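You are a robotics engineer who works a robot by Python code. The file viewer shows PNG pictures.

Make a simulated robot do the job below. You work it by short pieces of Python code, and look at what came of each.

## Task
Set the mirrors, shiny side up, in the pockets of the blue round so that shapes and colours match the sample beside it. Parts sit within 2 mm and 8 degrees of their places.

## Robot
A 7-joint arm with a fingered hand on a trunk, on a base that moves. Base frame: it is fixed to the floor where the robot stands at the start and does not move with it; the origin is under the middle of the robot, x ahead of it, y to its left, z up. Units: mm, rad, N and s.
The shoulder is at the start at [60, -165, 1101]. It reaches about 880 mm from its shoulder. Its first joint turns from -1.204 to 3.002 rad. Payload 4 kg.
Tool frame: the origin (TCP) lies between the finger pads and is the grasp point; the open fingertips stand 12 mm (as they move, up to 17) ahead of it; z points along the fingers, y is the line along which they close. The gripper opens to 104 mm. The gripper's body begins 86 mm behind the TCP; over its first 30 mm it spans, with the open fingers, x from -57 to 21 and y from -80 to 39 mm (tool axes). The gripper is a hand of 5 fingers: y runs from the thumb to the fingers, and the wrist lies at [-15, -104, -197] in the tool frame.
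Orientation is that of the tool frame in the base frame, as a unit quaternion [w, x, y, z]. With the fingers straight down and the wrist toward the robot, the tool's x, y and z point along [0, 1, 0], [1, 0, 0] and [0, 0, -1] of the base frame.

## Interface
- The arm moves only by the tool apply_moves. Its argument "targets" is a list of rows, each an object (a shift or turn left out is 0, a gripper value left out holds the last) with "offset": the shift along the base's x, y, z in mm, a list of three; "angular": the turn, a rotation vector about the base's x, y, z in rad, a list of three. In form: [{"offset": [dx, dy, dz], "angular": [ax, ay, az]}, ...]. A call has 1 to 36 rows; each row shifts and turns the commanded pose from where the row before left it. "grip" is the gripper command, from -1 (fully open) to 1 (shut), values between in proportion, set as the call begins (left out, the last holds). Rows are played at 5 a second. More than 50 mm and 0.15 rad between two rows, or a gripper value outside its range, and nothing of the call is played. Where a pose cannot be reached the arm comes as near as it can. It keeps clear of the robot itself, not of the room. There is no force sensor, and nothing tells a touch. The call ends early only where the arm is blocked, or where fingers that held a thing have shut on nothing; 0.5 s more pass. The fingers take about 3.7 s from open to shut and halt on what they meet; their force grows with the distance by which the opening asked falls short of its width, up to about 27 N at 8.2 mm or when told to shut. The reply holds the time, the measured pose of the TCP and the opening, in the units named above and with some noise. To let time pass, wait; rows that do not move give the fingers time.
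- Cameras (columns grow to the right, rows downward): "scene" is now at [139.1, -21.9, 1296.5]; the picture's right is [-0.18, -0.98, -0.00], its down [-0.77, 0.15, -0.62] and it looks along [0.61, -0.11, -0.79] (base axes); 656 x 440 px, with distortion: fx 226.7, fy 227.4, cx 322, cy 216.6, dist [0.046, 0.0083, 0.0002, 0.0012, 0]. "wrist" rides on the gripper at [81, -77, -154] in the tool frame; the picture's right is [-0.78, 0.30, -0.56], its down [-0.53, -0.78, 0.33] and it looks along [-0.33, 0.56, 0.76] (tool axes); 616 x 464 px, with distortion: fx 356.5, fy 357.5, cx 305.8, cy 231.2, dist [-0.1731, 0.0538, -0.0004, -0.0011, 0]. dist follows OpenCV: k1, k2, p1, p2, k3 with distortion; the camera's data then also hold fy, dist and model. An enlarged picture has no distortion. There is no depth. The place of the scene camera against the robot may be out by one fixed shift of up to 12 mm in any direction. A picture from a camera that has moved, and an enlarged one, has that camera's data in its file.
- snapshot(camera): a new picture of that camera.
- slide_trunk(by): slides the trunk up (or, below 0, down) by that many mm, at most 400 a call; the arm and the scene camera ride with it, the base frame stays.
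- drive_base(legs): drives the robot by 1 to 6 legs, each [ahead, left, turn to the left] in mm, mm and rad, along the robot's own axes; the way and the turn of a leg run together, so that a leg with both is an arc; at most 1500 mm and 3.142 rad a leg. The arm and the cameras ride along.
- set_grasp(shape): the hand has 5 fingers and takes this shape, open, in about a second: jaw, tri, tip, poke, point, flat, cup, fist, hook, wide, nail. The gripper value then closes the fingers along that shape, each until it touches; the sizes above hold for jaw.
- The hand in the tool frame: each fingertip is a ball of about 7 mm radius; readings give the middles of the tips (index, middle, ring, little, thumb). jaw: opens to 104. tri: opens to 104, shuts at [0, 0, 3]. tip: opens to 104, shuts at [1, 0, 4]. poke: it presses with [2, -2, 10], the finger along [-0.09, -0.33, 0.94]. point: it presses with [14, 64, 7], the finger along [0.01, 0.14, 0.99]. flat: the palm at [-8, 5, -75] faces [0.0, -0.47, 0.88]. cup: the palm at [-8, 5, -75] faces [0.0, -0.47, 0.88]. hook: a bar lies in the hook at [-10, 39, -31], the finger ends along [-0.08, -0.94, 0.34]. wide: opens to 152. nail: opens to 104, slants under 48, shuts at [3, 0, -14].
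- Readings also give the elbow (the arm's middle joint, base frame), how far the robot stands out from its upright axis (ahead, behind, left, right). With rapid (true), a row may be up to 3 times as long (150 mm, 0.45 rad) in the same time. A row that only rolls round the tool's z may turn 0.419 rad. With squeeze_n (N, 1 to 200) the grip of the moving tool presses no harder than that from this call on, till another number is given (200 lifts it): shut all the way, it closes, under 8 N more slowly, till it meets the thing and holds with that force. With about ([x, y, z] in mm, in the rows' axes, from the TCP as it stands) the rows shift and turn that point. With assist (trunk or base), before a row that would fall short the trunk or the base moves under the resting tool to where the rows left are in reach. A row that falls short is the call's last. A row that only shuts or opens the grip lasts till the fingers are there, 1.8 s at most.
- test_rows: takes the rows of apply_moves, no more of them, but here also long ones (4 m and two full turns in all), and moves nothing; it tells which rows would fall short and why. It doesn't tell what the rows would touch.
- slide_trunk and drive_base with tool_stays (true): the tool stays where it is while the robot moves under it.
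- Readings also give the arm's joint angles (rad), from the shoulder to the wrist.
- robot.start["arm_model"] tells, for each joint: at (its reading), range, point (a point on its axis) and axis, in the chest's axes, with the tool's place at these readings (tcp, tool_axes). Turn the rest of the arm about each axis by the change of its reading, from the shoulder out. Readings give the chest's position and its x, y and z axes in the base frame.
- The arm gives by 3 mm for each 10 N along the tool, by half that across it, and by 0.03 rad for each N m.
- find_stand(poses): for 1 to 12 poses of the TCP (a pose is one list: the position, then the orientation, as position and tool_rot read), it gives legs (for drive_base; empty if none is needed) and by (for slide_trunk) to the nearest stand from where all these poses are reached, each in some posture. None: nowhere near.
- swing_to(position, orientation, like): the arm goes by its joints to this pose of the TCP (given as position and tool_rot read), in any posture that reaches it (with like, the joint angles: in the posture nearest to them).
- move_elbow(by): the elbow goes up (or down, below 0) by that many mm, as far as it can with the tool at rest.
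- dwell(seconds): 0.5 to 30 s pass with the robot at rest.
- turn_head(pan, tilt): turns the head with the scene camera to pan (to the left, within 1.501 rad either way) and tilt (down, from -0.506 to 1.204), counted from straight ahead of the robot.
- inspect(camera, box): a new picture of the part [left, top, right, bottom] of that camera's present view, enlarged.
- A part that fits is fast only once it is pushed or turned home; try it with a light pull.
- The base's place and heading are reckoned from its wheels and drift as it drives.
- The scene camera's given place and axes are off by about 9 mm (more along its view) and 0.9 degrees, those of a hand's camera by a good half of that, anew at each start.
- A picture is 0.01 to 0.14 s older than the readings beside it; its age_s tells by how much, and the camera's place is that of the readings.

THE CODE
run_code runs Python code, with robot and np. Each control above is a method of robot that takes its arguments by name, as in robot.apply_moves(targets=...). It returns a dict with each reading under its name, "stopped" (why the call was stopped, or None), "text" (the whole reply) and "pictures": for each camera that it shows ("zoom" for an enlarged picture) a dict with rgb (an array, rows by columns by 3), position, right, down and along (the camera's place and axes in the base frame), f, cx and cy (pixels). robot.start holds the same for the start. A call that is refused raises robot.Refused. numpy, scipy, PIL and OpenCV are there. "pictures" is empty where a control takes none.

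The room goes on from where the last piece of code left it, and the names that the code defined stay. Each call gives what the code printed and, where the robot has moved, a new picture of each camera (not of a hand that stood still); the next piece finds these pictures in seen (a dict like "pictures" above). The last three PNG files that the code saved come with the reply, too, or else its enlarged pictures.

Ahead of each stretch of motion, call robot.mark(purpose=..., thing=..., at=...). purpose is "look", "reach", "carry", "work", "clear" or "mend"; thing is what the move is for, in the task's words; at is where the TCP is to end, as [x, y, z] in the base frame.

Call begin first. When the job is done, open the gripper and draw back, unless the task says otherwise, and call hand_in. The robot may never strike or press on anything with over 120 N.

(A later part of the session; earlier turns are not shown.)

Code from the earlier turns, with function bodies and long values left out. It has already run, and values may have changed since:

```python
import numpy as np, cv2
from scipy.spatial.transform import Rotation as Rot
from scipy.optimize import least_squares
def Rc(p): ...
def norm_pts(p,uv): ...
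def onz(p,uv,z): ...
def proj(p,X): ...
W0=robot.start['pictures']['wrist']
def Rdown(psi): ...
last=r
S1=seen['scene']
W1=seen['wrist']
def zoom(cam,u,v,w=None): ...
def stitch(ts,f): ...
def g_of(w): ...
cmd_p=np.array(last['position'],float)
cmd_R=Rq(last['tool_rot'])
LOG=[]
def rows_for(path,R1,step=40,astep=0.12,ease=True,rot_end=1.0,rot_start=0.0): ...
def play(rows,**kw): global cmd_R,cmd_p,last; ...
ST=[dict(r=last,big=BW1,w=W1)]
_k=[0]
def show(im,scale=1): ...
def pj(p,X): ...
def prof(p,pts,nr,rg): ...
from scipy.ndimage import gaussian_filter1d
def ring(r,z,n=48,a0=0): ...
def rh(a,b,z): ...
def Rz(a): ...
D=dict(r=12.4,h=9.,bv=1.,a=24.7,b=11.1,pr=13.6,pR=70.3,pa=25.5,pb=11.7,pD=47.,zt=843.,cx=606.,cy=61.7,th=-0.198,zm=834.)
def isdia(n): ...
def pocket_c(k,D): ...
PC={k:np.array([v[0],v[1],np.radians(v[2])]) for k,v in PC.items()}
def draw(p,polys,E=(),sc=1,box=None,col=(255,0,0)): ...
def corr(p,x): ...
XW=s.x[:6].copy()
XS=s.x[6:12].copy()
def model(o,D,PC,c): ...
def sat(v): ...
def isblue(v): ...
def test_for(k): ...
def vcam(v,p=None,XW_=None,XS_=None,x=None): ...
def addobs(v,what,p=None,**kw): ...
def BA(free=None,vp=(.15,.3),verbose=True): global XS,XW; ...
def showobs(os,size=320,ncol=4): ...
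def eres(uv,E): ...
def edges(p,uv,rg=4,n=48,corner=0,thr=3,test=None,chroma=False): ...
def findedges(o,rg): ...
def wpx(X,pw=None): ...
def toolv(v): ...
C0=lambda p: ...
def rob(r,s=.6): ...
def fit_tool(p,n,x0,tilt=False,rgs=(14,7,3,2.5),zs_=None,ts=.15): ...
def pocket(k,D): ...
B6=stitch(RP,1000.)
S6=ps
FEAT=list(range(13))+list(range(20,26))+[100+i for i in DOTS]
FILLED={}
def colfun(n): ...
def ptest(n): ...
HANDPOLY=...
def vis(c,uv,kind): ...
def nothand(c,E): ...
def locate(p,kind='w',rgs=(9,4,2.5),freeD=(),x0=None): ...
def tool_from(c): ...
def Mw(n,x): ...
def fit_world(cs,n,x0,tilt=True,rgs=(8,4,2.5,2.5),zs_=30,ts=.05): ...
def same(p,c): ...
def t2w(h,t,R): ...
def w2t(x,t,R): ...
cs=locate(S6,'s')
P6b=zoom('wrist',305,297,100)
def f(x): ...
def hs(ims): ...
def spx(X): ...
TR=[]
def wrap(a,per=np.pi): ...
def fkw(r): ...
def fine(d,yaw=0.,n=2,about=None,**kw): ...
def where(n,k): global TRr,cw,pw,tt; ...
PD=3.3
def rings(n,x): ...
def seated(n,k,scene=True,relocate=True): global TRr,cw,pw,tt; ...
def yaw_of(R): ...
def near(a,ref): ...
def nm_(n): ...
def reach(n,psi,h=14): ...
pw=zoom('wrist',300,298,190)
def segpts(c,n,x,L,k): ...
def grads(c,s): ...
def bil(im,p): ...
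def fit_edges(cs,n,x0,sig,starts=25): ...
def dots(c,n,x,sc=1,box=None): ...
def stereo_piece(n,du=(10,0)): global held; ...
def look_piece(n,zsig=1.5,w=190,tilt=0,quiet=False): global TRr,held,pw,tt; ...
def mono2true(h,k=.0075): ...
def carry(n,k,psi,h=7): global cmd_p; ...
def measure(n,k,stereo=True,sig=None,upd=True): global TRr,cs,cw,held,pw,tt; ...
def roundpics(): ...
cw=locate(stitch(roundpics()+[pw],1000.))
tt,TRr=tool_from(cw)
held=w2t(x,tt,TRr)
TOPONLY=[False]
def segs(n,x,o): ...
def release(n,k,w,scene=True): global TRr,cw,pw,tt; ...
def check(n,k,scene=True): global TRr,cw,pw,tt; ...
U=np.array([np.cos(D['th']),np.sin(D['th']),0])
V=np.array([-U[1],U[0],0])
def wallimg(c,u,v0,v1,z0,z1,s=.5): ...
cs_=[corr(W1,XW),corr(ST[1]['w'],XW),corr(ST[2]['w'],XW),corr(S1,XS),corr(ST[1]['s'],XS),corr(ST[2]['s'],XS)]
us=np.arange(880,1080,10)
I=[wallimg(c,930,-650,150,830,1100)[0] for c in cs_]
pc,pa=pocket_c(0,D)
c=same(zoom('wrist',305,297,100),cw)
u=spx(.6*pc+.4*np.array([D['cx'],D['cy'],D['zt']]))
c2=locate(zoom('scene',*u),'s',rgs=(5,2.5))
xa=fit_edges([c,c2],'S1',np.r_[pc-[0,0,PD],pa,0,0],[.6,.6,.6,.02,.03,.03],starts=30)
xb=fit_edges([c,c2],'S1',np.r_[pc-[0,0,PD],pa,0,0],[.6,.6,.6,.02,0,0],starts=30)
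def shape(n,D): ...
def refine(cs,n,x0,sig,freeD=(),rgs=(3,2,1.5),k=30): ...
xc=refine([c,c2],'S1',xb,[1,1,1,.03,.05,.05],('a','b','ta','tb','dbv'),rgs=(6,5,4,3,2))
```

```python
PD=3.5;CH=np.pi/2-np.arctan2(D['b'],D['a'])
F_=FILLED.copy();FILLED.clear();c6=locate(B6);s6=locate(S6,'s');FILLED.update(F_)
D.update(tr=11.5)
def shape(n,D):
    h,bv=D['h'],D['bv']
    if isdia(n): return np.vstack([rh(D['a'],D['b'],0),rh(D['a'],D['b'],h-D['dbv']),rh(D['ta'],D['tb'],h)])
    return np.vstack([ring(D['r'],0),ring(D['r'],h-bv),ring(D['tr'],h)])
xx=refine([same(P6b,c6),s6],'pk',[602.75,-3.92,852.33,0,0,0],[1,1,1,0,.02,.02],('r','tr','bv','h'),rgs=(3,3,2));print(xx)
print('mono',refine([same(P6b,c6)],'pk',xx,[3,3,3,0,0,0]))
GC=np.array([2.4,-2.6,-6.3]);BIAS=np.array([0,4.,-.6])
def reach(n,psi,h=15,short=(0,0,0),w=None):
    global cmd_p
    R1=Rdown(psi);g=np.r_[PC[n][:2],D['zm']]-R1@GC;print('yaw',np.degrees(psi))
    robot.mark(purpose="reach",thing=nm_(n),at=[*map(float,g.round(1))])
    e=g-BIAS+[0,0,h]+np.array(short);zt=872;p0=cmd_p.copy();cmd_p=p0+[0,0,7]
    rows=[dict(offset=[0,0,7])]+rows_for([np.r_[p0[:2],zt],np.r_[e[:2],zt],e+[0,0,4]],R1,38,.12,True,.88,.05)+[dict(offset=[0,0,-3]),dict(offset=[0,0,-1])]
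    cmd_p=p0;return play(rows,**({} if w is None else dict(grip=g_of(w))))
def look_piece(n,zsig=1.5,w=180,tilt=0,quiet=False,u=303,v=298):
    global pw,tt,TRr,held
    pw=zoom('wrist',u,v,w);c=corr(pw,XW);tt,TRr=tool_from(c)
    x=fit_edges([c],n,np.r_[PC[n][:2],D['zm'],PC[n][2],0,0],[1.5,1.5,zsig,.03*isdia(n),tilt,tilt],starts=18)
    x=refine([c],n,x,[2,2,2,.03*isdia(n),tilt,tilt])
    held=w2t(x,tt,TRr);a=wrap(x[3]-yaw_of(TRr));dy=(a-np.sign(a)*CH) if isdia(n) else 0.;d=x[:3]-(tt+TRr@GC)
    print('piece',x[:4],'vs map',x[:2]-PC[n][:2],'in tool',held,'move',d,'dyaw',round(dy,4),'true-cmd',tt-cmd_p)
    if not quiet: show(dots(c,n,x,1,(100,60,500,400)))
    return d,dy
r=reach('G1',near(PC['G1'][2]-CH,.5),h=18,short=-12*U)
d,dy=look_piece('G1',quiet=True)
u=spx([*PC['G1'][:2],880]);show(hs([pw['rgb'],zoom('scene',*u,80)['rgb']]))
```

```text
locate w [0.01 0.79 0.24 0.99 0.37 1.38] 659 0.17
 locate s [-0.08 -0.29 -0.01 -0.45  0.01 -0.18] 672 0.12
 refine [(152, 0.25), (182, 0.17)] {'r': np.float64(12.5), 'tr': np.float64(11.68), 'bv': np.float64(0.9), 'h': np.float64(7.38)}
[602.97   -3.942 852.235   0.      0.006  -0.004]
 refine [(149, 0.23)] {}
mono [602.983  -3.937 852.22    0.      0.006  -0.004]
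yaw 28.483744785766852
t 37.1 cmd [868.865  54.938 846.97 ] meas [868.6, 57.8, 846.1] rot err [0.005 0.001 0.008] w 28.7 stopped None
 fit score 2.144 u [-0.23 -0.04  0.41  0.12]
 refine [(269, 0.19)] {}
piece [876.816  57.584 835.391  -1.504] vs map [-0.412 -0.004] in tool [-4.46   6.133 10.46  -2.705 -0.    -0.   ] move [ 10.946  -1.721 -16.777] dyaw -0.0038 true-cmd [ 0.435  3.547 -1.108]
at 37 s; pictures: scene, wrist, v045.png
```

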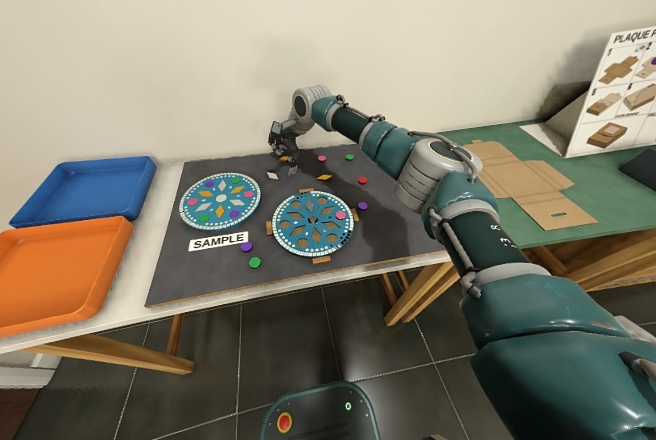

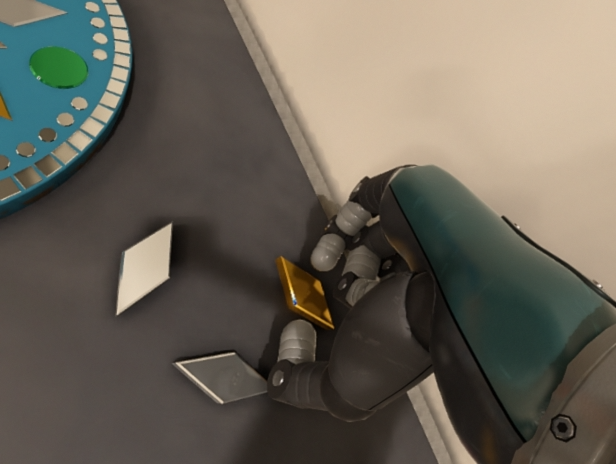

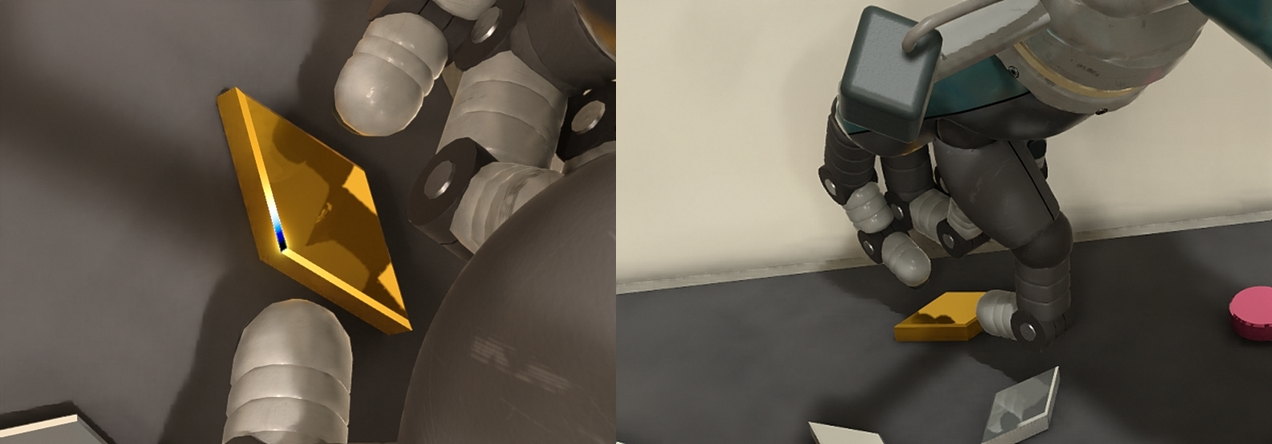

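```python
r=play([dict(offset=o) for o in ([d[0]*.5,d[1]*.5,-2],[d[0]*.4,d[1]*.4,-4],[d[0]*.1,d[1]*.1,-5],[0,0,-4],[0,0,d[2]+15])])
d,dy=look_piece('G1')
```

```text
t 38.9 cmd [879.811  53.217 830.193] meas [879.8, 56.8, 829.0] rot err [0.005 0.001 0.008] w 28.7 stopped None
 fit score 2.083 u [-0.64 -0.53  0.35  0.07]
 refine [(262, 0.2)] {}
piece [876.253  56.805 835.22   -1.505] vs map [-0.975 -0.784] in tool [ 2.689 -3.17  -6.236 -2.706 -0.    -0.   ] move [-0.639 -0.021 -0.063] dyaw -0.0031 true-cmd [ 0.505  2.782 -1.219]
at 39 s; pictures: scene, wrist, v046.png
```

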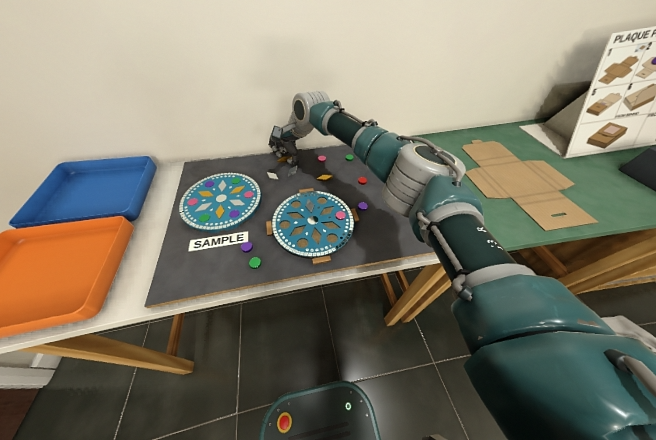

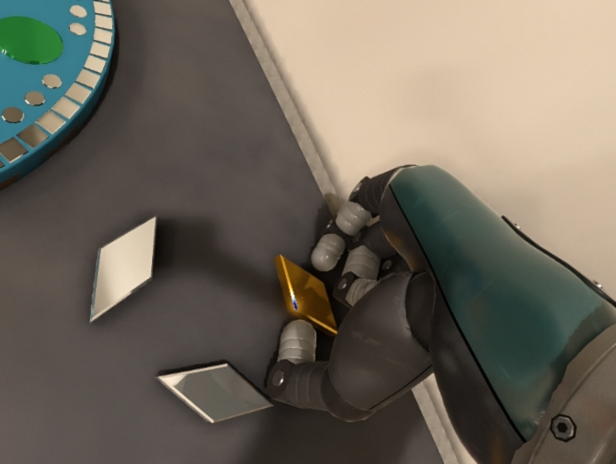

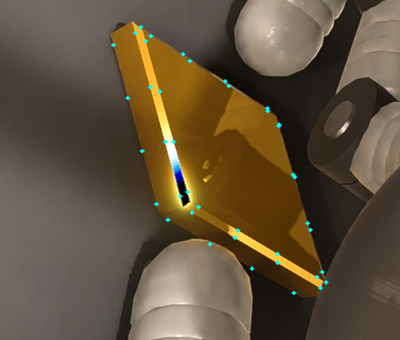

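```python
def carry(n,k,psi,h=8,rs=.03):
    global cmd_p
    pc,pa=pocket_c(k,D);R1=Rdown(psi)
    if isdia(n): R1=Rz(-wrap(t2w(held,np.zeros(3),R1)[3]-pa))@R1
    g=pc-R1@held[:3];print('yaw',np.degrees(yaw_of(R1)))
    robot.mark(purpose="carry",thing=nm_(n),at=[*map(float,g.round(1))])
    e=g-BIAS+[0,0,h];zt=874;p0=cmd_p.copy();cmd_p=p0+[0,0,16]
    rows=[dict(offset=[0,0,8])]*2+rows_for([np.r_[p0[:2],zt],np.r_[e[:2],zt],e+[0,0,4]],R1,38,.12,True,.85,rs)+[dict(offset=[0,0,-3]),dict(offset=[0,0,-1])]
    cmd_p=p0;r=play(rows);print(r['fingertips'][0],r['fingertips'][4]);return r
def measure(n,k,stereo=False,first=False,top=False,sig=None):
    global held,cw,cs,pw,tt,TRr
    pw=zoom('wrist',306,296,130 if isdia(n) else 105);cw=locate(stitch(roundpics()+[pw],1000.));tt,TRr=tool_from(cw);cams=[same(pw,cw)]
    pc,pa=pocket_c(k,D)
    if stereo:
        u=spx(.6*pc+.4*np.array([D['cx'],D['cy'],D['zt']]));cs=locate(zoom('scene',*u),'s',rgs=(5,2.5));cams.append(cs)
    sig=sig or ([1,1,1,.03*isdia(n),.05,.05] if first else [.3,.3,.3,.01*isdia(n),.02,.02]);TOPONLY[0]=top
    try:
        x=fit_edges(cams,n,t2w(held,tt,TRr),sig,starts=40 if first else 10);x=refine(cams,n,x,sig)
    finally: TOPONLY[0]=False
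    held=w2t(x,tt,TRr);rel=np.r_[x[:3]-pc,wrap(x[3]-pa) if isdia(n) else 0]
    e=np.r_[tt-cmd_p,1000*Rot.from_matrix(TRr@cmd_R.T).as_rotvec()];TR.append((len(LOG)-1,tt,TRr))
    print('REL',rel,'tilt',x[4:6],'lowest',round(Mw(n,x)[:,2].min()-pc[2],2),'in tool',held,'true-cmd',e.round(2))
    ims=[dots(cams[0],n,x,.8,(60,0,560,460))]
    if stereo:
        u=pj(cs,x[:3])[0];ims.append(dots(cs,n,x,2.5,(u[0]-78,u[1]-88,u[0]+78,u[1]+68)))
    show(hs(ims));return rel
def pinch(n):
    global held,pw
    r=play([{}],grip=1,squeeze_n=5);print(r['fingertips'][0],r['fingertips'][4])
    pw=zoom('wrist',306,296,130 if isdia(n) else 105);c=corr(pw,XW);t,R=tool_from(c);sig=[1,1,.5,.03*isdia(n),.01,.01]
    x=refine([c],n,fit_edges([c],n,t2w(held,t,R),sig,starts=15),sig);held=w2t(x,t,R);print('held',held)
    return r['width']>10 and np.abs(held[:3]-GC).max()<3
if pinch('G1'):
    r=carry('G1',10,-.29,rs=.25)
    rel=measure('G1',10,first=True)
```

```text
t 40.3 cmd [879.811  53.217 830.193] meas [880.0, 57.3, 828.9] rot err [0.005 0.001 0.006] w 17.2 stopped None
[3.5, 14.8, -13.6] [2.6, -16.8, -14.6]
 fit score 1.785 u [ 0.41  0.41  0.7  -0.24 -0.22  0.11]
 refine [(222, 0.17)] {}
held [ 2.896 -2.649 -6.678 -2.694  0.004 -0.007]
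yaw -15.01602377647869
t 44.4 cmd [646.036  89.146 845.981] meas [646.1, 91.9, 845.5] rot err [0.003 0.002 0.001] w 15.4 stopped None
[2.5, 14.7, -13.5] [2.6, -16.8, -14.6]
 locate w [ 1.63 -0.41  0.48  0.45 -0.21 -0.69] 175 0.21
 fit score 1.57 u [ 0.02  0.16 -0.96  0.28  0.06  0.18]
 refine [(229, 0.16)] {}
REL [-0.19  -1.481  6.669  0.011] tilt [-0.009  0.014] lowest 6.28 in tool [ 3.122 -2.827 -6.04  -2.702  0.011 -0.012] true-cmd [-0.1   2.27 -1.31  2.46  5.    2.47]
at 44 s; pictures: scene, wrist, v047.png
```

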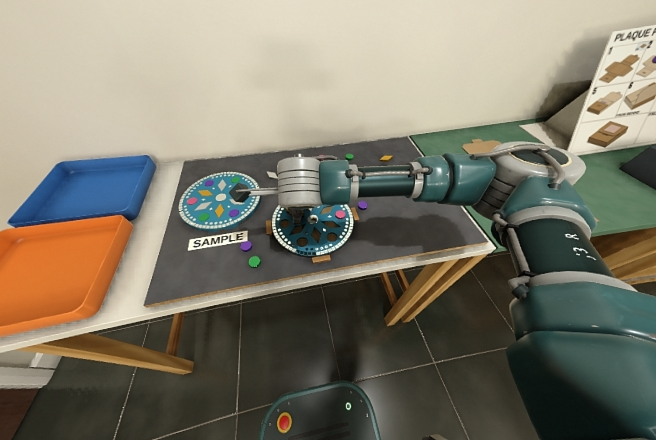

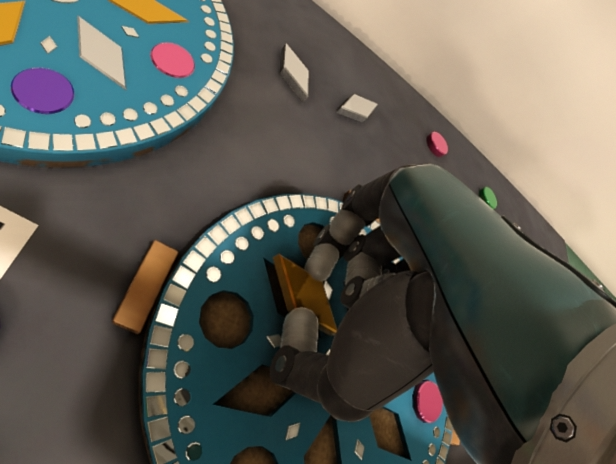

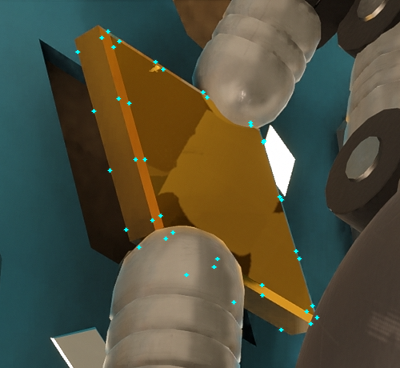

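```python
def isblue(v): return (v[:,2]>v[:,0]*1.35+6)&(v[:,1]>v[:,0]*1.2+4)
def roundpics():
    P=np.array([pocket(k,D).mean(0) for k in FEAT if k not in FILLED]);uv=wpx(P,pw);nn=norm_pts(W0,np.clip(uv,-50,700))
    cc=corr(pw,XW);q=(P-cc['position'])@Rc(cc);q=q[:,:2]/q[:,2:]
    ok=(uv[:,0]>5)&(uv[:,0]<611)&(uv[:,1]>5)&(uv[:,1]<459)&(np.linalg.norm(q,axis=1)<1.3)&np.array([cv2.pointPolygonTest(HANDPOLY,(float(a),float(b)),False)<0 for a,b in q])
    uv=uv[ok];out=[]
    for u,v in [(120,90),(310,90),(120,232),(290,232),(120,374),(330,374)]:
        if ((abs(uv[:,0]-u)<105)&(abs(uv[:,1]-v)<85)).sum()>0: out.append(zoom('wrist',u,v,240))
    return out
rel=measure('G1',10);_k[0]-=1
r=fine([-rel[0],-rel[1],1.5-rel[2]],-rel[3],n=3)
rel=measure('G1',10)
```

```text
locate w [ 1.6  -0.39  0.43  0.58  0.05 -0.73] 289 0.2
 fit score 1.585 u [ 0.21 -0.   -0.5  -0.02  0.33  0.14]
 refine [(230, 0.15)] {}
REL [-0.239 -1.441  6.78   0.011] tilt [-0.01   0.014] lowest 6.37 in tool [ 3.143 -2.866 -6.115 -2.703  0.01  -0.013] true-cmd [-0.11  2.28 -1.28  2.22  4.84  2.49]
t 45.6 cmd [646.275  90.588 840.701] meas [646.2, 94.4, 840.6] rot err [ 0.001 -0.004  0.004] w 16.0 stopped None
 locate w [ 0.71  0.39  0.85 -0.04  0.26 -0.01] 277 0.2
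 fit score 1.702 u [-1.08  1.22 -1.08 -1.6  -0.54 -3.08]
 refine [(225, 0.17)] {}
REL [-0.002  0.7    1.66  -0.013] tilt [-0.025 -0.056] lowest 0.99 in tool [ 3.421 -3.292 -5.866 -2.688 -0.06  -0.01 ] true-cmd [ 0.24  2.57 -0.84  0.21 -3.11  4.97]
at 46 s; pictures: scene, wrist, v048.png
```

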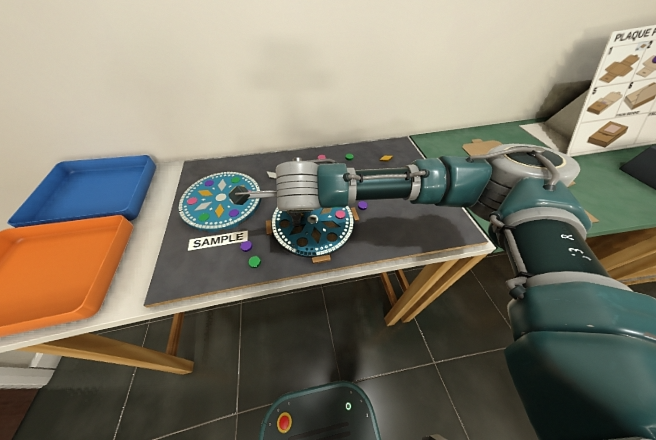

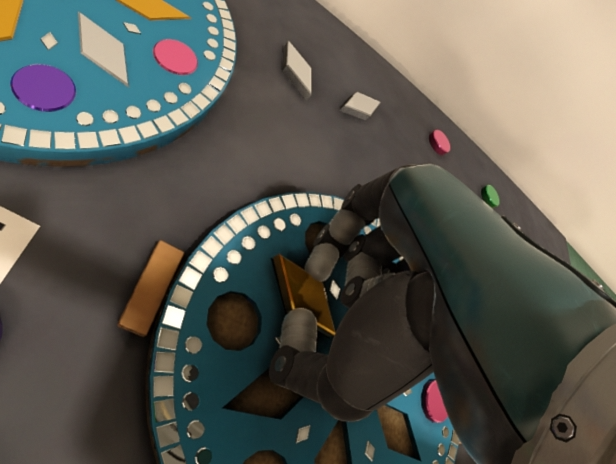

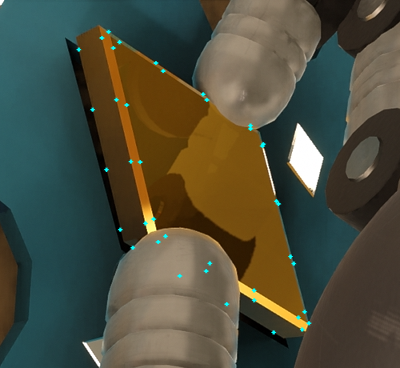

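```python
def overlap(n,k):
    x=t2w(held,tt,TRr);B=rings(n,x)[0];e=eres(pocket(k,D)[:,:2]-x[:2],(B[:,:2]-x[:2],))
    print('overlap',e.round(2) if isdia(n) else e.max().round(2),'z',(B[:,2]-D['zt']).round(2) if isdia(n) else (B[e.argmax(),2]-D['zt']).round(2),last['fingertips'][0],last['fingertips'][4]);return e.max()
overlap('G1',10)
r=fine([-.1,-.8,-1.5],.012)
rel=measure('G1',10);overlap('G1',10)
```

```text
overlap [-0.32 -0.58 -0.26 -0.01] z [1.22 2.34 2.11 0.99] [2.9, 13.8, -14.8] [2.6, -16.8, -14.6]
t 46.3 cmd [646.175  89.788 839.201] meas [645.5, 92.3, 839.0] rot err [ 0.001 -0.004  0.   ] w 16.0 stopped None
 locate w [ 0.35 -0.41  0.5   0.04  0.91 -0.95] 277 0.23
 fit score 1.777 u [-0.16 -0.15  0.49  0.22 -0.1   0.11]
 refine [(216, 0.13)] {}
REL [-0.437 -0.104  1.238 -0.005] tilt [-0.03  -0.045] lowest 0.62 in tool [ 3.498 -3.493 -6.349 -2.686 -0.051 -0.018] true-cmd [ 0.11  2.48 -0.26  2.24 -2.16  2.05]
overlap [-0.25 -0.43 -0.65 -0.36] z [1.08 1.87 1.4  0.62] [2.9, 13.8, -14.8] [2.6, -16.8, -14.6]
at 46 s; pictures: scene, wrist, v049.png
```

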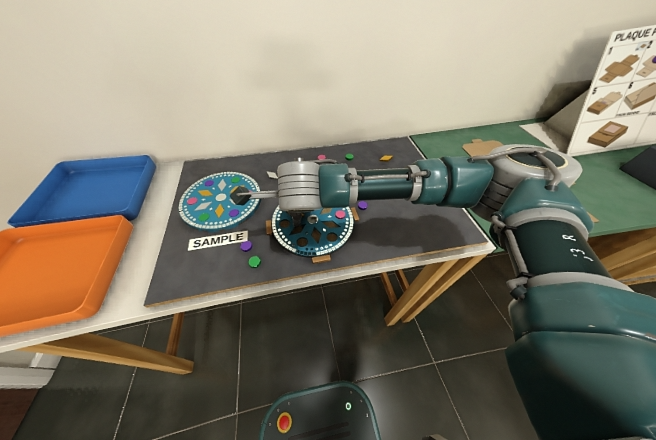

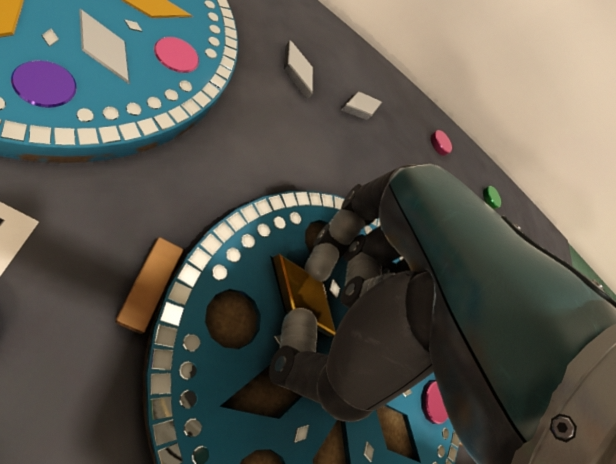

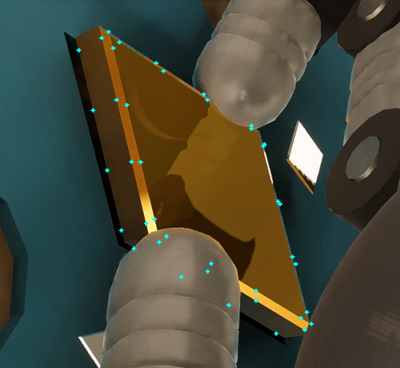

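```python
def check(n,k,scene=False):
    global cw,tt,TRr,pw
    FILLED[k]=n;pc,pa=pocket_c(k,D)
    pw=zoom('wrist',304,298,130);cw=locate(stitch(roundpics()+[pw],1000.));tt,TRr=tool_from(cw);cams=[same(pw,cw)]
    if scene:
        u=spx(.6*pc+.4*np.array([D['cx'],D['cy'],D['zt']]));cams.append(locate(zoom('scene',*u),'s',rgs=(5,2.5)))
    TOPONLY[0]=True;sig=[.8,.8,1,.02*isdia(n),.05,.05]
    try: x=refine(cams,n,fit_edges(cams,n,np.r_[pc-[0,0,PD],pa,0,0],sig,starts=24),sig)
    finally: TOPONLY[0]=False
    print('SEAT',x[:3]-pc,'yaw',round(wrap(x[3]-pa),3),'tilt',x[4:],'true-cmd',tt-cmd_p)
    show(draw(cams[0],[],[],.8,(60,0,560,460)));return x
r=fine([.2,0,-1.3],n=1)
rel=measure('G1',10)
if overlap('G1',10)<-.05:
    _k[0]-=1;x=release('G1',10,30,False)
```

```text
t 46.9 cmd [646.375  89.788 837.901] meas [646.1, 93.1, 838.0] rot err [ 0.001 -0.004  0.   ] w 16.2 stopped None
 locate w [ 1.02  0.71 -0.82 -0.84  0.44 -0.51] 272 0.19
 fit score 1.783 u [ 0.38 -0.27 -0.28  0.54  0.46  0.13]
 refine [(223, 0.17)] {}
REL [-0.145 -0.094 -0.034  0.001] tilt [-0.02  -0.045] lowest -0.58 in tool [ 3.387 -3.248 -6.057 -2.692 -0.049 -0.008] true-cmd [-0.    2.65  0.07  1.47 -3.1   1.79]
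overlap [-0.37 -0.38 -0.51 -0.6 ] z [-0.39  0.52  0.33 -0.58] [2.9, 13.8, -14.8] [2.6, -16.8, -14.6]
t 48.5 cmd [646.375  89.788 837.901] meas [645.5, 93.9, 837.5] rot err [-0.    -0.003  0.   ] w 31.6 stopped None
 locate w [ 1.41 -1.08 -0.04 -0.17  0.86 -0.87] 272 0.24
 fit score 2.223 u [-0.12  0.07  0.46  0.71 -0.14  0.09]
 refine [(235, 0.11)] {}
SEAT [-0.138  0.187 -2.906] yaw 0.016 tilt [-0.001  0.005] true-cmd [-0.051  2.647 -0.562]
at 48 s; pictures: scene, wrist, v050.png
```

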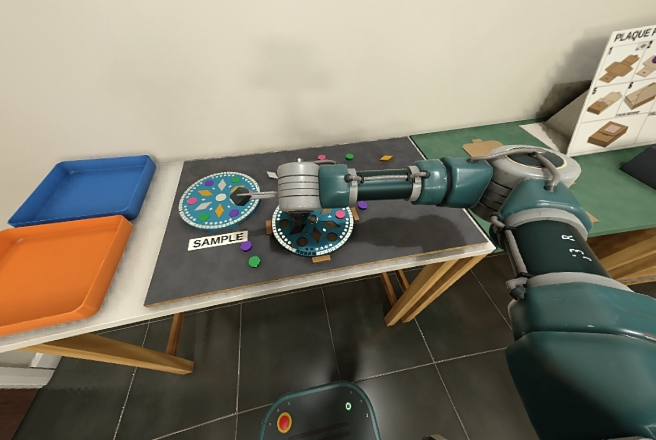

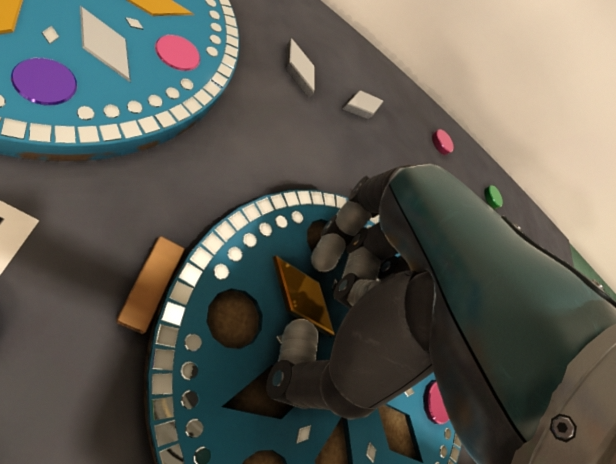

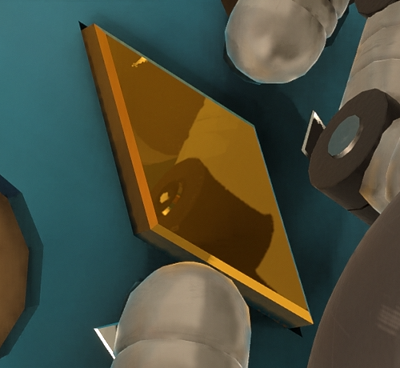

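```python
def descend(d,dy):
    dz=d[2];fr=np.array([.3,.33,.24,.13]);lat=np.array([.65,.35,0,0])
    return play([dict(offset=[d[0]*a,d[1]*a,dz*b],angular=[0,0,dy*a]) for a,b in zip(lat,fr)])
BIAS=np.array([0,3.,-.7])
r=reach('G2',near(PC['G2'][2]+CH,-.5))
d,dy=look_piece('G2')
```

```text
yaw -32.02728507071694
t 50.7 cmd [751.818 -33.541 844.07 ] meas [753.4, -30.5, 842.4] rot err [0.004 0.    0.008] w 29.9 stopped None
 fit score 1.802 u [-0.24  1.2   1.2   0.19]
 refine [(240, 0.14)] {}
piece [750.534 -25.397 836.332  -1.691] vs map [-0.352  1.731] in tool [ 2.908 -4.005  7.631  2.707 -0.    -0.   ] move [ -0.979   1.233 -13.922] dyaw 0.0015 true-cmd [ 0.618  3.53  -0.135]
at 51 s; pictures: scene, wrist, v051.png
```

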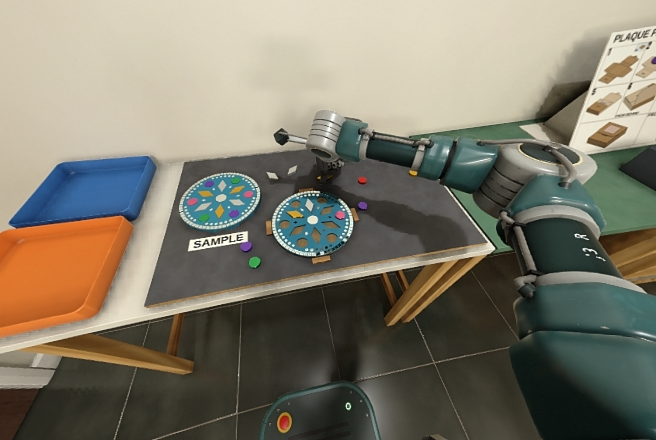

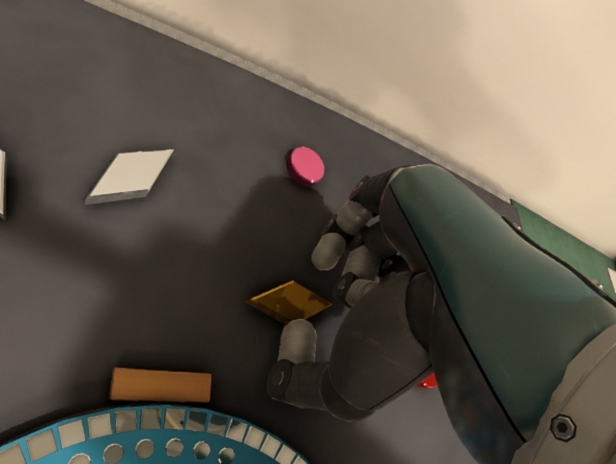

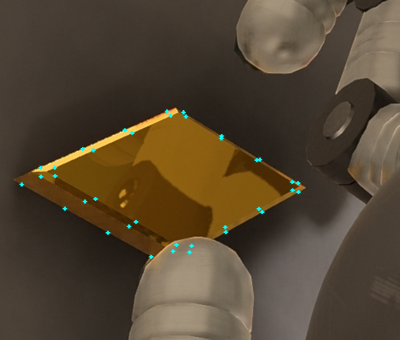

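```python
def take(n,k,psi,d,dy,stereo=False,**kw):
    descend(d+[0,0,-.2],dy)
    d,dy=look_piece(n,quiet=True)
    if not(np.abs(d[:2]).max()<2 and -.7<d[2]<1.3 and abs(dy)<.05):
        show(pw);print('not closing');return None
    if not pinch(n): show(pw);print('bad grip');return None
    carry(n,k,psi,**kw);return measure(n,k,stereo=stereo,first=True)
rel=take('G2',2,-.1,d,dy)
```

```text
t 52.2 cmd [750.839 -32.308 829.948] meas [750.9, -29.4, 829.8] rot err [0.005 0.003 0.002] w 29.9 stopped None
 fit score 1.87 u [-0.2   1.4   0.34  0.29]
 refine [(213, 0.16)] {}
piece [750.616 -25.173 834.865  -1.69 ] vs map [-0.271  1.955] in tool [ 2.906 -1.995 -6.04   2.706 -0.    -0.   ] move [ 0.78   0.112 -0.261] dyaw 0.0026 true-cmd [-0.071  3.639 -1.138]
t 54.3 cmd [750.839 -32.308 829.948] meas [751.7, -28.5, 830.1] rot err [0.005 0.003 0.002] w 15.5 stopped None
[2.8, 14.8, -12.6] [2.5, -17.0, -14.8]
 fit score 1.647 u [-0.74  0.52 -0.8   0.36  0.32 -0.53]
 refine [(188, 0.16)] {}
held [ 2.825 -2.762 -5.365  2.696 -0.006  0.004]
yaw -6.172193441427543
t 56.6 cmd [631.61   10.503 847.393] meas [632.1, 13.5, 845.7] rot err [-0.    -0.003  0.003] w 15.3 stopped None
[2.8, 14.8, -12.6] [2.5, -17.0, -14.8]
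 locate w [ 0.98 -0.37  0.48  0.   -0.07 -1.72] 528 0.21
 fit score 1.689 u [ 0.05  0.04 -0.41 -0.08 -0.57 -0.17]
 refine [(193, 0.15)] {}
REL [ 0.825 -0.139  7.086  0.001] tilt [-0.031 -0.013] lowest 6.25 in tool [ 2.773 -2.662 -4.866  2.7   -0.016 -0.029] true-cmd [ 0.75  2.94 -1.12  1.72 -1.9   4.79]
at 57 s; pictures: scene, wrist, v052.png
```

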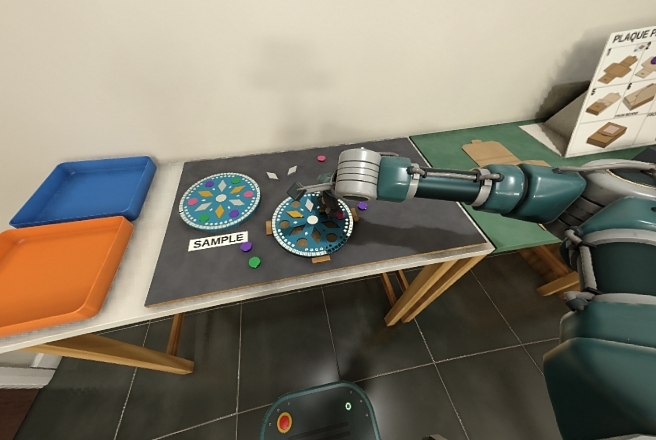

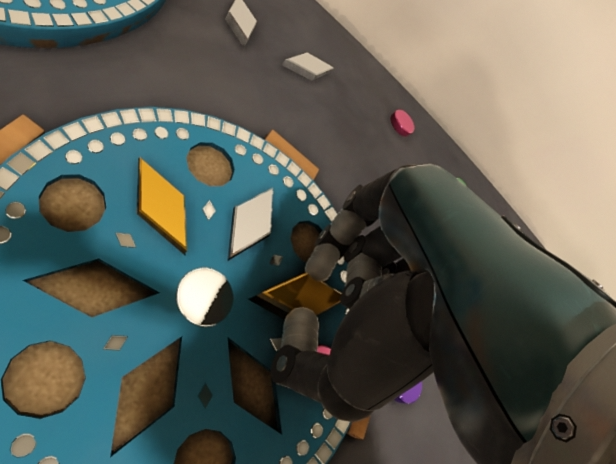

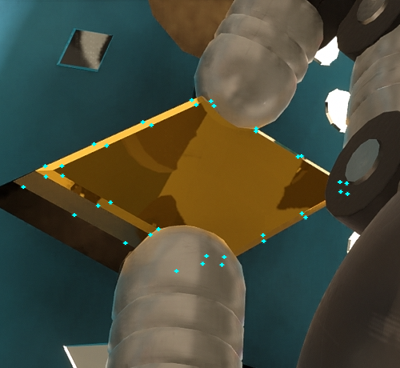

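```python
def place(n,k,w,stereo=False,maxit=4):
    pc,pa=pocket_c(k,D);k0=_k[0]
    for it in range(maxit+1):
        x=t2w(held,tt,TRr);B=rings(n,x)[0];e=B.mean(0)-pc;low=B[:,2].min()-pc[2];ya=wrap(x[3]-pa) if isdia(n) else 0.
        ov=overlap(n,k);gap=tt[2]+5.6-pc[2]      # nails over the round's top
        if ov<-.03 and (gap<.6 or e[2]<-1.2):
            _k[0]=k0;return release(n,k,w,stereo)
        if it==maxit: break
        if low>3: fine([-e[0],-e[1],min(0,1.0-min(low,gap))],-ya*.7,n=3)
        elif ov<-.1: fine([-e[0]*.5,-e[1]*.5,-gap-.15],0,n=1)
        elif low>-.2 and gap>0: fine([-e[0],-e[1],min(0,.3-min(low,gap))],-ya*.8,n=2)
        else: break
        _k[0]=k0;measure(n,k,stereo=stereo,top=not isdia(n))
    print('NOT released')
x=place('G2',2,30)
```

```text
overlap [ 0.36  0.36 -0.14 -0.97] z [7.92 7.11 6.25 7.06] [2.8, 14.8, -12.6] [2.5, -17.0, -14.8]
t 57.5 cmd [630.736  10.756 842.14 ] meas [630.9, 14.1, 840.3] rot err [-0.    -0.003  0.002] w 15.3 stopped None
 locate w [ 0.28  0.16  0.79  1.07 -0.38 -1.68] 518 0.21
 fit score 1.705 u [-0.03 -0.01 -0.14 -0.07 -0.05  0.1 ]
 refine [(193, 0.14)] {}
REL [0.125 0.241 1.198 0.   ] tilt [-0.031 -0.012] lowest 0.36 in tool [ 2.785 -2.676 -4.887  2.7   -0.016 -0.03 ] true-cmd [ 0.94  3.06 -1.77  1.81 -1.89  4.91]
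overlap [-0.4  -0.31 -0.36 -0.68] z [2.04 1.22 0.36 1.18] [2.8, 14.8, -12.6] [2.5, -17.0, -14.8]
t 57.9 cmd [630.65   10.693 840.081] meas [632.0, 13.7, 839.2] rot err [ 0.003 -0.003  0.002] w 15.1 stopped None
 locate w [-0.24 -0.37  1.4  -0.1  -2.53 -0.26] 510 0.21
 fit score 1.773 u [-0.48  0.55 -0.67 -1.49  0.72 -0.6 ]
 refine [(188, 0.15)] {}
REL [ 0.024  0.333 -0.44  -0.015] tilt [-0.014 -0.032] lowest -1.02 in tool [ 3.015 -2.892 -4.846  2.715 -0.034 -0.01 ] true-cmd [ 1.12  2.96 -1.31  1.22 -2.12  4.95]
overlap [-0.52 -0.3   0.08 -0.57] z [ 0.15 -0.14 -1.02 -0.74] [2.8, 14.8, -12.6] [2.5, -17.0, -14.8]
NOT released
at 58 s; pictures: scene, wrist, v053.png
```

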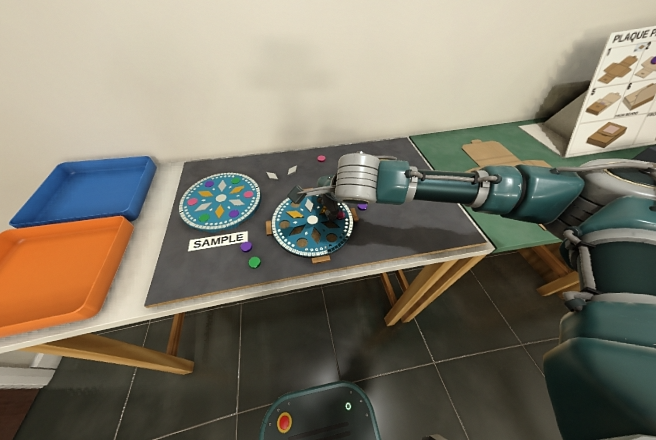

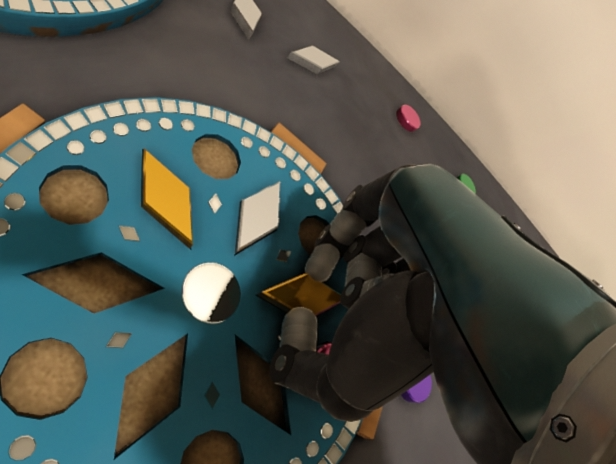

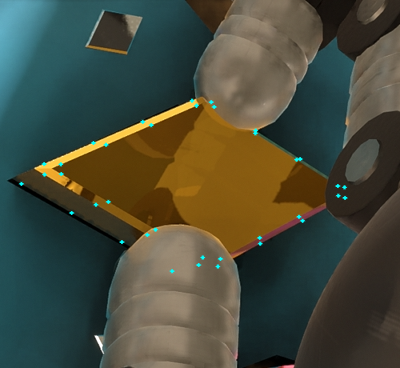

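```python
def overlap(n,k):
    x=t2w(held,tt,TRr);B=rings(n,x)[0];e=eres(pocket(k,D)[:,:2]-x[:2],(B[:,:2]-x[:2],));z=B[:,2]-D['zt']
    print('overlap',e.round(2) if isdia(n) else e.max().round(2),'z',z.round(2) if isdia(n) else z[e.argmax()].round(2),last['fingertips'][0],last['fingertips'][4]);return (e-.25*(z<-.5)).max()
def okseat(x,k): return x is not None and x[2]-D['zt']<-2.4 and np.abs(x[4:]).max()<.03 and np.linalg.norm(x[:2]-pocket_c(k,D)[0][:2])<1.6
x=release('G2',2,30,False)
if okseat(x,2):
    r=reach('S2',near(PC['S2'][2]-CH,-.5))
    d,dy=look_piece('S2')
```

```text
t 59.5 cmd [630.65   10.693 840.081] meas [632.1, 13.9, 839.0] rot err [ 0.003 -0.003  0.002] w 34.0 stopped None
 locate w [-0.31 -0.3   1.42  0.28 -2.57 -0.17] 509 0.21
 fit score 2.108 u [ 0.28  0.19  0.15 -0.3  -0.07 -0.07]
 refine [(205, 0.11)] {}
SEAT [ 0.154  0.217 -3.201] yaw -0.006 tilt [-0.006 -0.001] true-cmd [ 1.248  3.185 -1.557]
yaw -35.33972974503607
t 62.1 cmd [813.107 106.615 844.07 ] meas [815.5, 108.8, 842.3] rot err [ 0.002 -0.004  0.002] w 31.3 stopped None
 fit score 1.382 u [ 0.08  1.31 -0.55 -0.21]
 refine [(218, 0.19)] {}
piece [812.433 114.74  833.389   0.517] vs map [0.059 1.664] in tool [ 2.907 -5.577  7.187  0.437 -0.    -0.   ] move [ -2.101   2.156 -13.489] dyaw -0.0041 true-cmd [ 2.176  2.517 -3.496]
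at 62 s; pictures: scene, wrist, v054.png, v055.png
```

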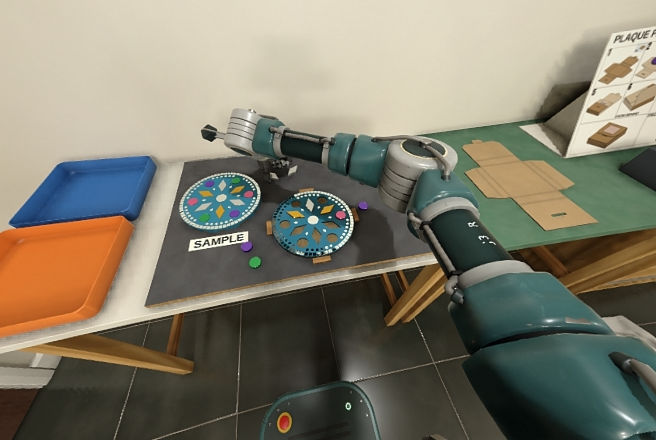

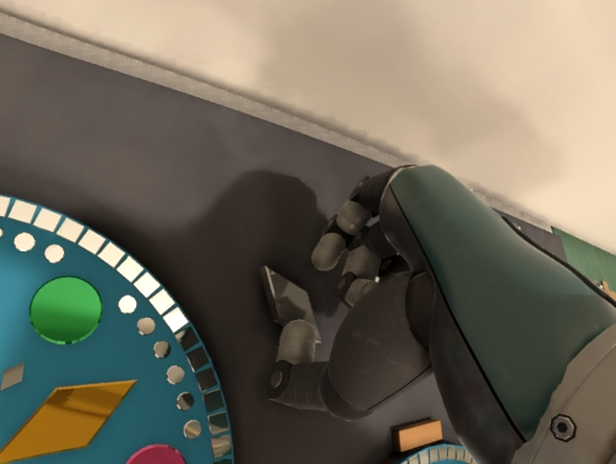

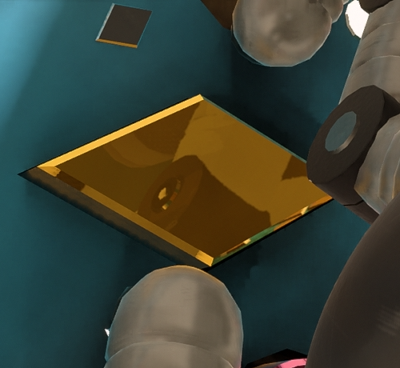

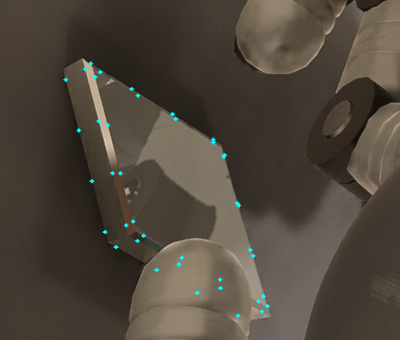

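```python
BIAS=np.array([.8,3.,-1.2])
rel=take('S2',4,-.28,d+[.3,0,-.3],dy)
```

```text
t 63.1 cmd [811.305 108.771 830.082] meas [813.6, 112.1, 829.8] rot err [ 0.001 -0.002  0.006] w 31.3 stopped None
 fit score 1.846 u [-0.58  1.85  0.82 -0.13]
 refine [(263, 0.17)] {}
piece [811.473 115.384 835.246   0.519] vs map [-0.901  2.307] in tool [ 2.553 -1.609 -5.785  0.436 -0.    -0.   ] move [ 0.899 -0.446 -0.514] dyaw -0.0035 true-cmd [ 0.021  3.609 -0.626]
t 64.5 cmd [811.305 108.771 830.082] meas [813.4, 112.4, 830.1] rot err [ 0.002 -0.004  0.006] w 15.6 stopped None
[2.9, 16.1, -13.1] [3.7, -16.6, -15.2]
 fit score 1.474 u [-1.13  0.67 -0.48  0.26 -0.16  0.74]
 refine [(218, 0.18)] {}
held [ 2.293 -2.876 -5.362  0.425 -0.003 -0.005]
yaw -16.288628394200355
t 67.7 cmd [584.285  19.296 847.896] meas [584.3, 21.4, 847.0] rot err [0.002 0.001 0.   ] w 15.3 stopped None
[2.9, 16.1, -13.1] [3.7, -16.6, -15.2]
 locate w [ 2.45 -0.83  0.16 -0.76 -0.87 -0.78] 624 0.22
 fit score 1.68 u [ 0.21  0.09 -0.4   0.2  -0.3  -0.27]
 refine [(233, 0.2)] {}
REL [-0.332 -1.967  7.296  0.002] tilt [-0.022 -0.008] lowest 7.01 in tool [ 2.334 -2.558 -4.694  0.424 -0.014 -0.019] true-cmd [ 0.14  1.1  -1.25  2.87  3.57  0.52]
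at 68 s; pictures: scene, wrist, v056.png
```

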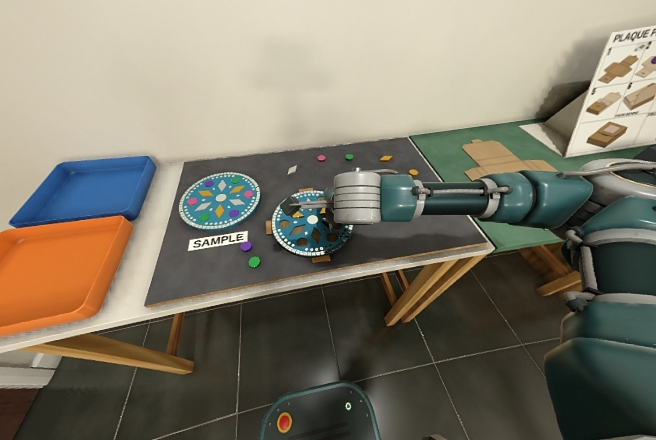

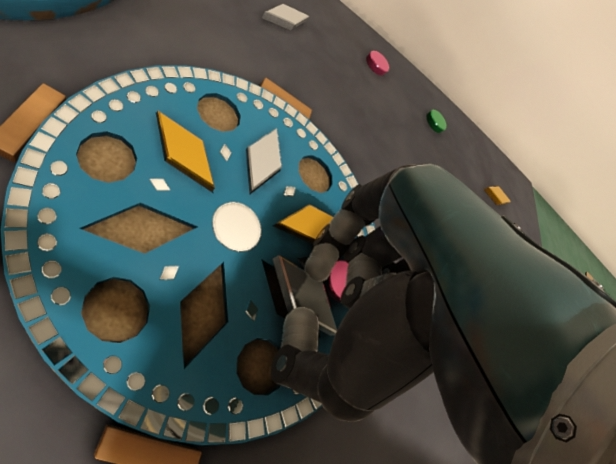

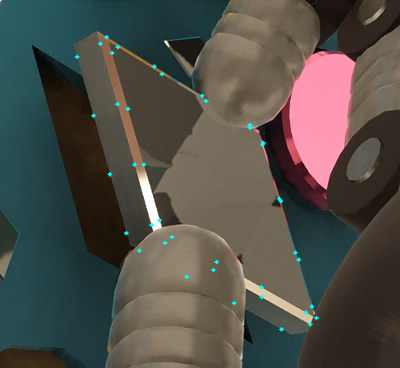

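```python
x=place('S2',4,29)
```

```text
overlap [-0.33 -0.79  1.22  1.2 ] z [7.01 7.06 7.58 7.53] [2.9, 16.1, -13.1] [3.7, -16.6, -15.2]
t 68.5 cmd [584.586  21.344 841.885] meas [584.4, 24.5, 841.0] rot err [0.002 0.001 0.002] w 15.3 stopped None
 locate w [ 1.87 -1.82  0.61 -0.39  0.05 -0.09] 606 0.22
 fit score 1.777 u [ 0.   -0.18 -0.18 -0.08 -0.05  0.03]
 refine [(232, 0.19)] {}
REL [0.088 0.97  1.2   0.001] tilt [-0.021 -0.006] lowest 0.9 in tool [ 2.342 -2.563 -4.693  0.425 -0.012 -0.019] true-cmd [ 0.26  1.98 -1.34  3.46  3.44  1.54]
overlap [ 0.22  0.24 -0.43 -0.66] z [0.9  0.99 1.5  1.42] [2.9, 16.1, -13.1] [3.7, -16.6, -15.2]
t 69.1 cmd [584.476  20.452 841.287] meas [585.2, 22.6, 840.7] rot err [0.002 0.001 0.003] w 15.3 stopped None
 locate w [ 0.81 -0.62  0.67 -0.79 -0.63 -0.21] 611 0.23
 fit score 1.784 u [-0.06 -0.01  0.05  0.1  -0.03 -0.05]
 refine [(231, 0.18)] {}
REL [0.61  0.155 0.854 0.002] tilt [-0.022 -0.007] lowest 0.56 in tool [ 2.347 -2.57  -4.705  0.424 -0.013 -0.019] true-cmd [ 0.9   2.05 -1.09  3.    3.09  3.09]
overlap [-0.01 -0.73 -0.32  0.08] z [0.56 0.63 1.15 1.08] [2.9, 16.1, -13.1] [3.7, -16.6, -15.2]
t 69.6 cmd [583.839  20.377 841.025] meas [584.4, 23.0, 839.3] rot err [0.002 0.001 0.004] w 15.3 stopped None
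 locate w [ 1.62  0.42  0.68 -1.48 -1.05 -0.93] 611 0.23
 fit score 1.706 u [ 0.06 -0.36 -0.27 -0.1  -0.24 -0.12]
 refine [(224, 0.16)] {}
REL [-0.154  0.466  0.474 -0.002] tilt [-0.03  -0.004] lowest -0.03 in tool [ 2.373 -2.673 -4.925  0.428 -0.012 -0.028] true-cmd [ 0.86  2.38 -1.43  2.91  3.13  3.89]
overlap [-0.23 -0.13 -0.27 -0.77] z [-0.03  0.22  0.98  0.73] [2.9, 16.1, -13.1] [3.7, -16.6, -15.2]
t 70.1 cmd [583.909  20.199 839.741] meas [584.6, 22.2, 838.2] rot err [ 0.003 -0.     0.004] w 15.3 stopped None
 locate w [ 0.72 -0.12  0.17  0.51 -0.44 -0.18] 616 0.23
 fit score 1.702 u [-0.2   0.58  0.34  0.49  0.45 -0.27]
 refine [(228, 0.14)] {}
REL [-0.403  0.278  0.003  0.009] tilt [-0.014 -0.016] lowest -0.24 in tool [ 2.645 -2.87  -5.233  0.418 -0.019 -0.009] true-cmd [ 0.66  2.06 -0.93  2.88  2.04  4.94]
overlap [-0.01 -0.09 -0.36 -0.88] z [-0.01 -0.24  0.02  0.25] [2.9, 16.1, -13.1] [3.7, -16.6, -15.2]
NOT released
at 70 s; pictures: scene, wrist, v057.png
```

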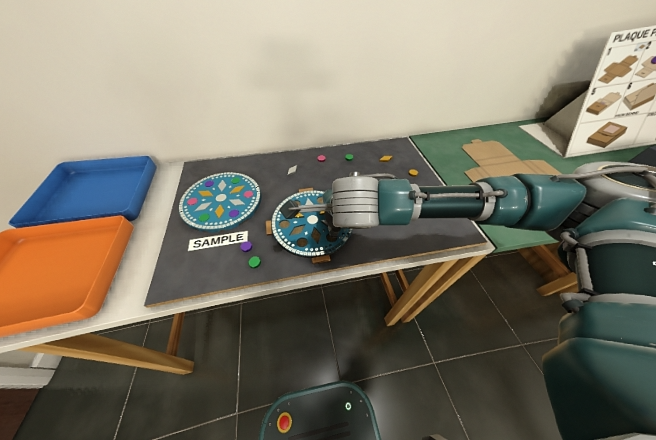

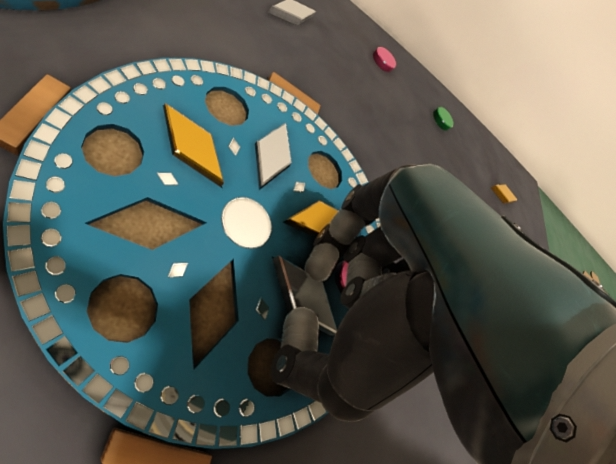

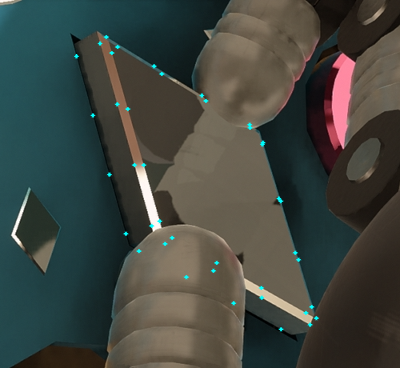

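```python
fine([.7,-.4,-.1],-.006,n=1)
rel=measure('S2',4)
if overlap('S2',4)<-.05:
    _k[0]-=1;x=release('S2',4,29,False)
```

```text
t 70.5 cmd [584.609  19.799 839.641] meas [584.6, 22.3, 838.2] rot err [0.004 0.001 0.   ] w 15.3 stopped None
 locate w [ 1.65 -0.86  0.89 -0.1  -0.94 -0.62] 607 0.23
 fit score 1.714 u [-0.18  0.18  0.27  0.33  0.08 -0.11]
 refine [(231, 0.17)] {}
REL [-0.417  0.425  0.096  0.004] tilt [-0.011 -0.019] lowest -0.15 in tool [ 2.697 -2.94  -5.333  0.415 -0.021 -0.005] true-cmd [-0.03  2.53 -0.84  4.12  2.12  2.84]
overlap [ 0.02 -0.05 -0.2  -0.95] z [ 0.19 -0.15  0.01  0.35] [2.9, 16.1, -13.1] [3.7, -16.6, -15.2]
at 70 s; pictures: scene, wrist, v058.png
```

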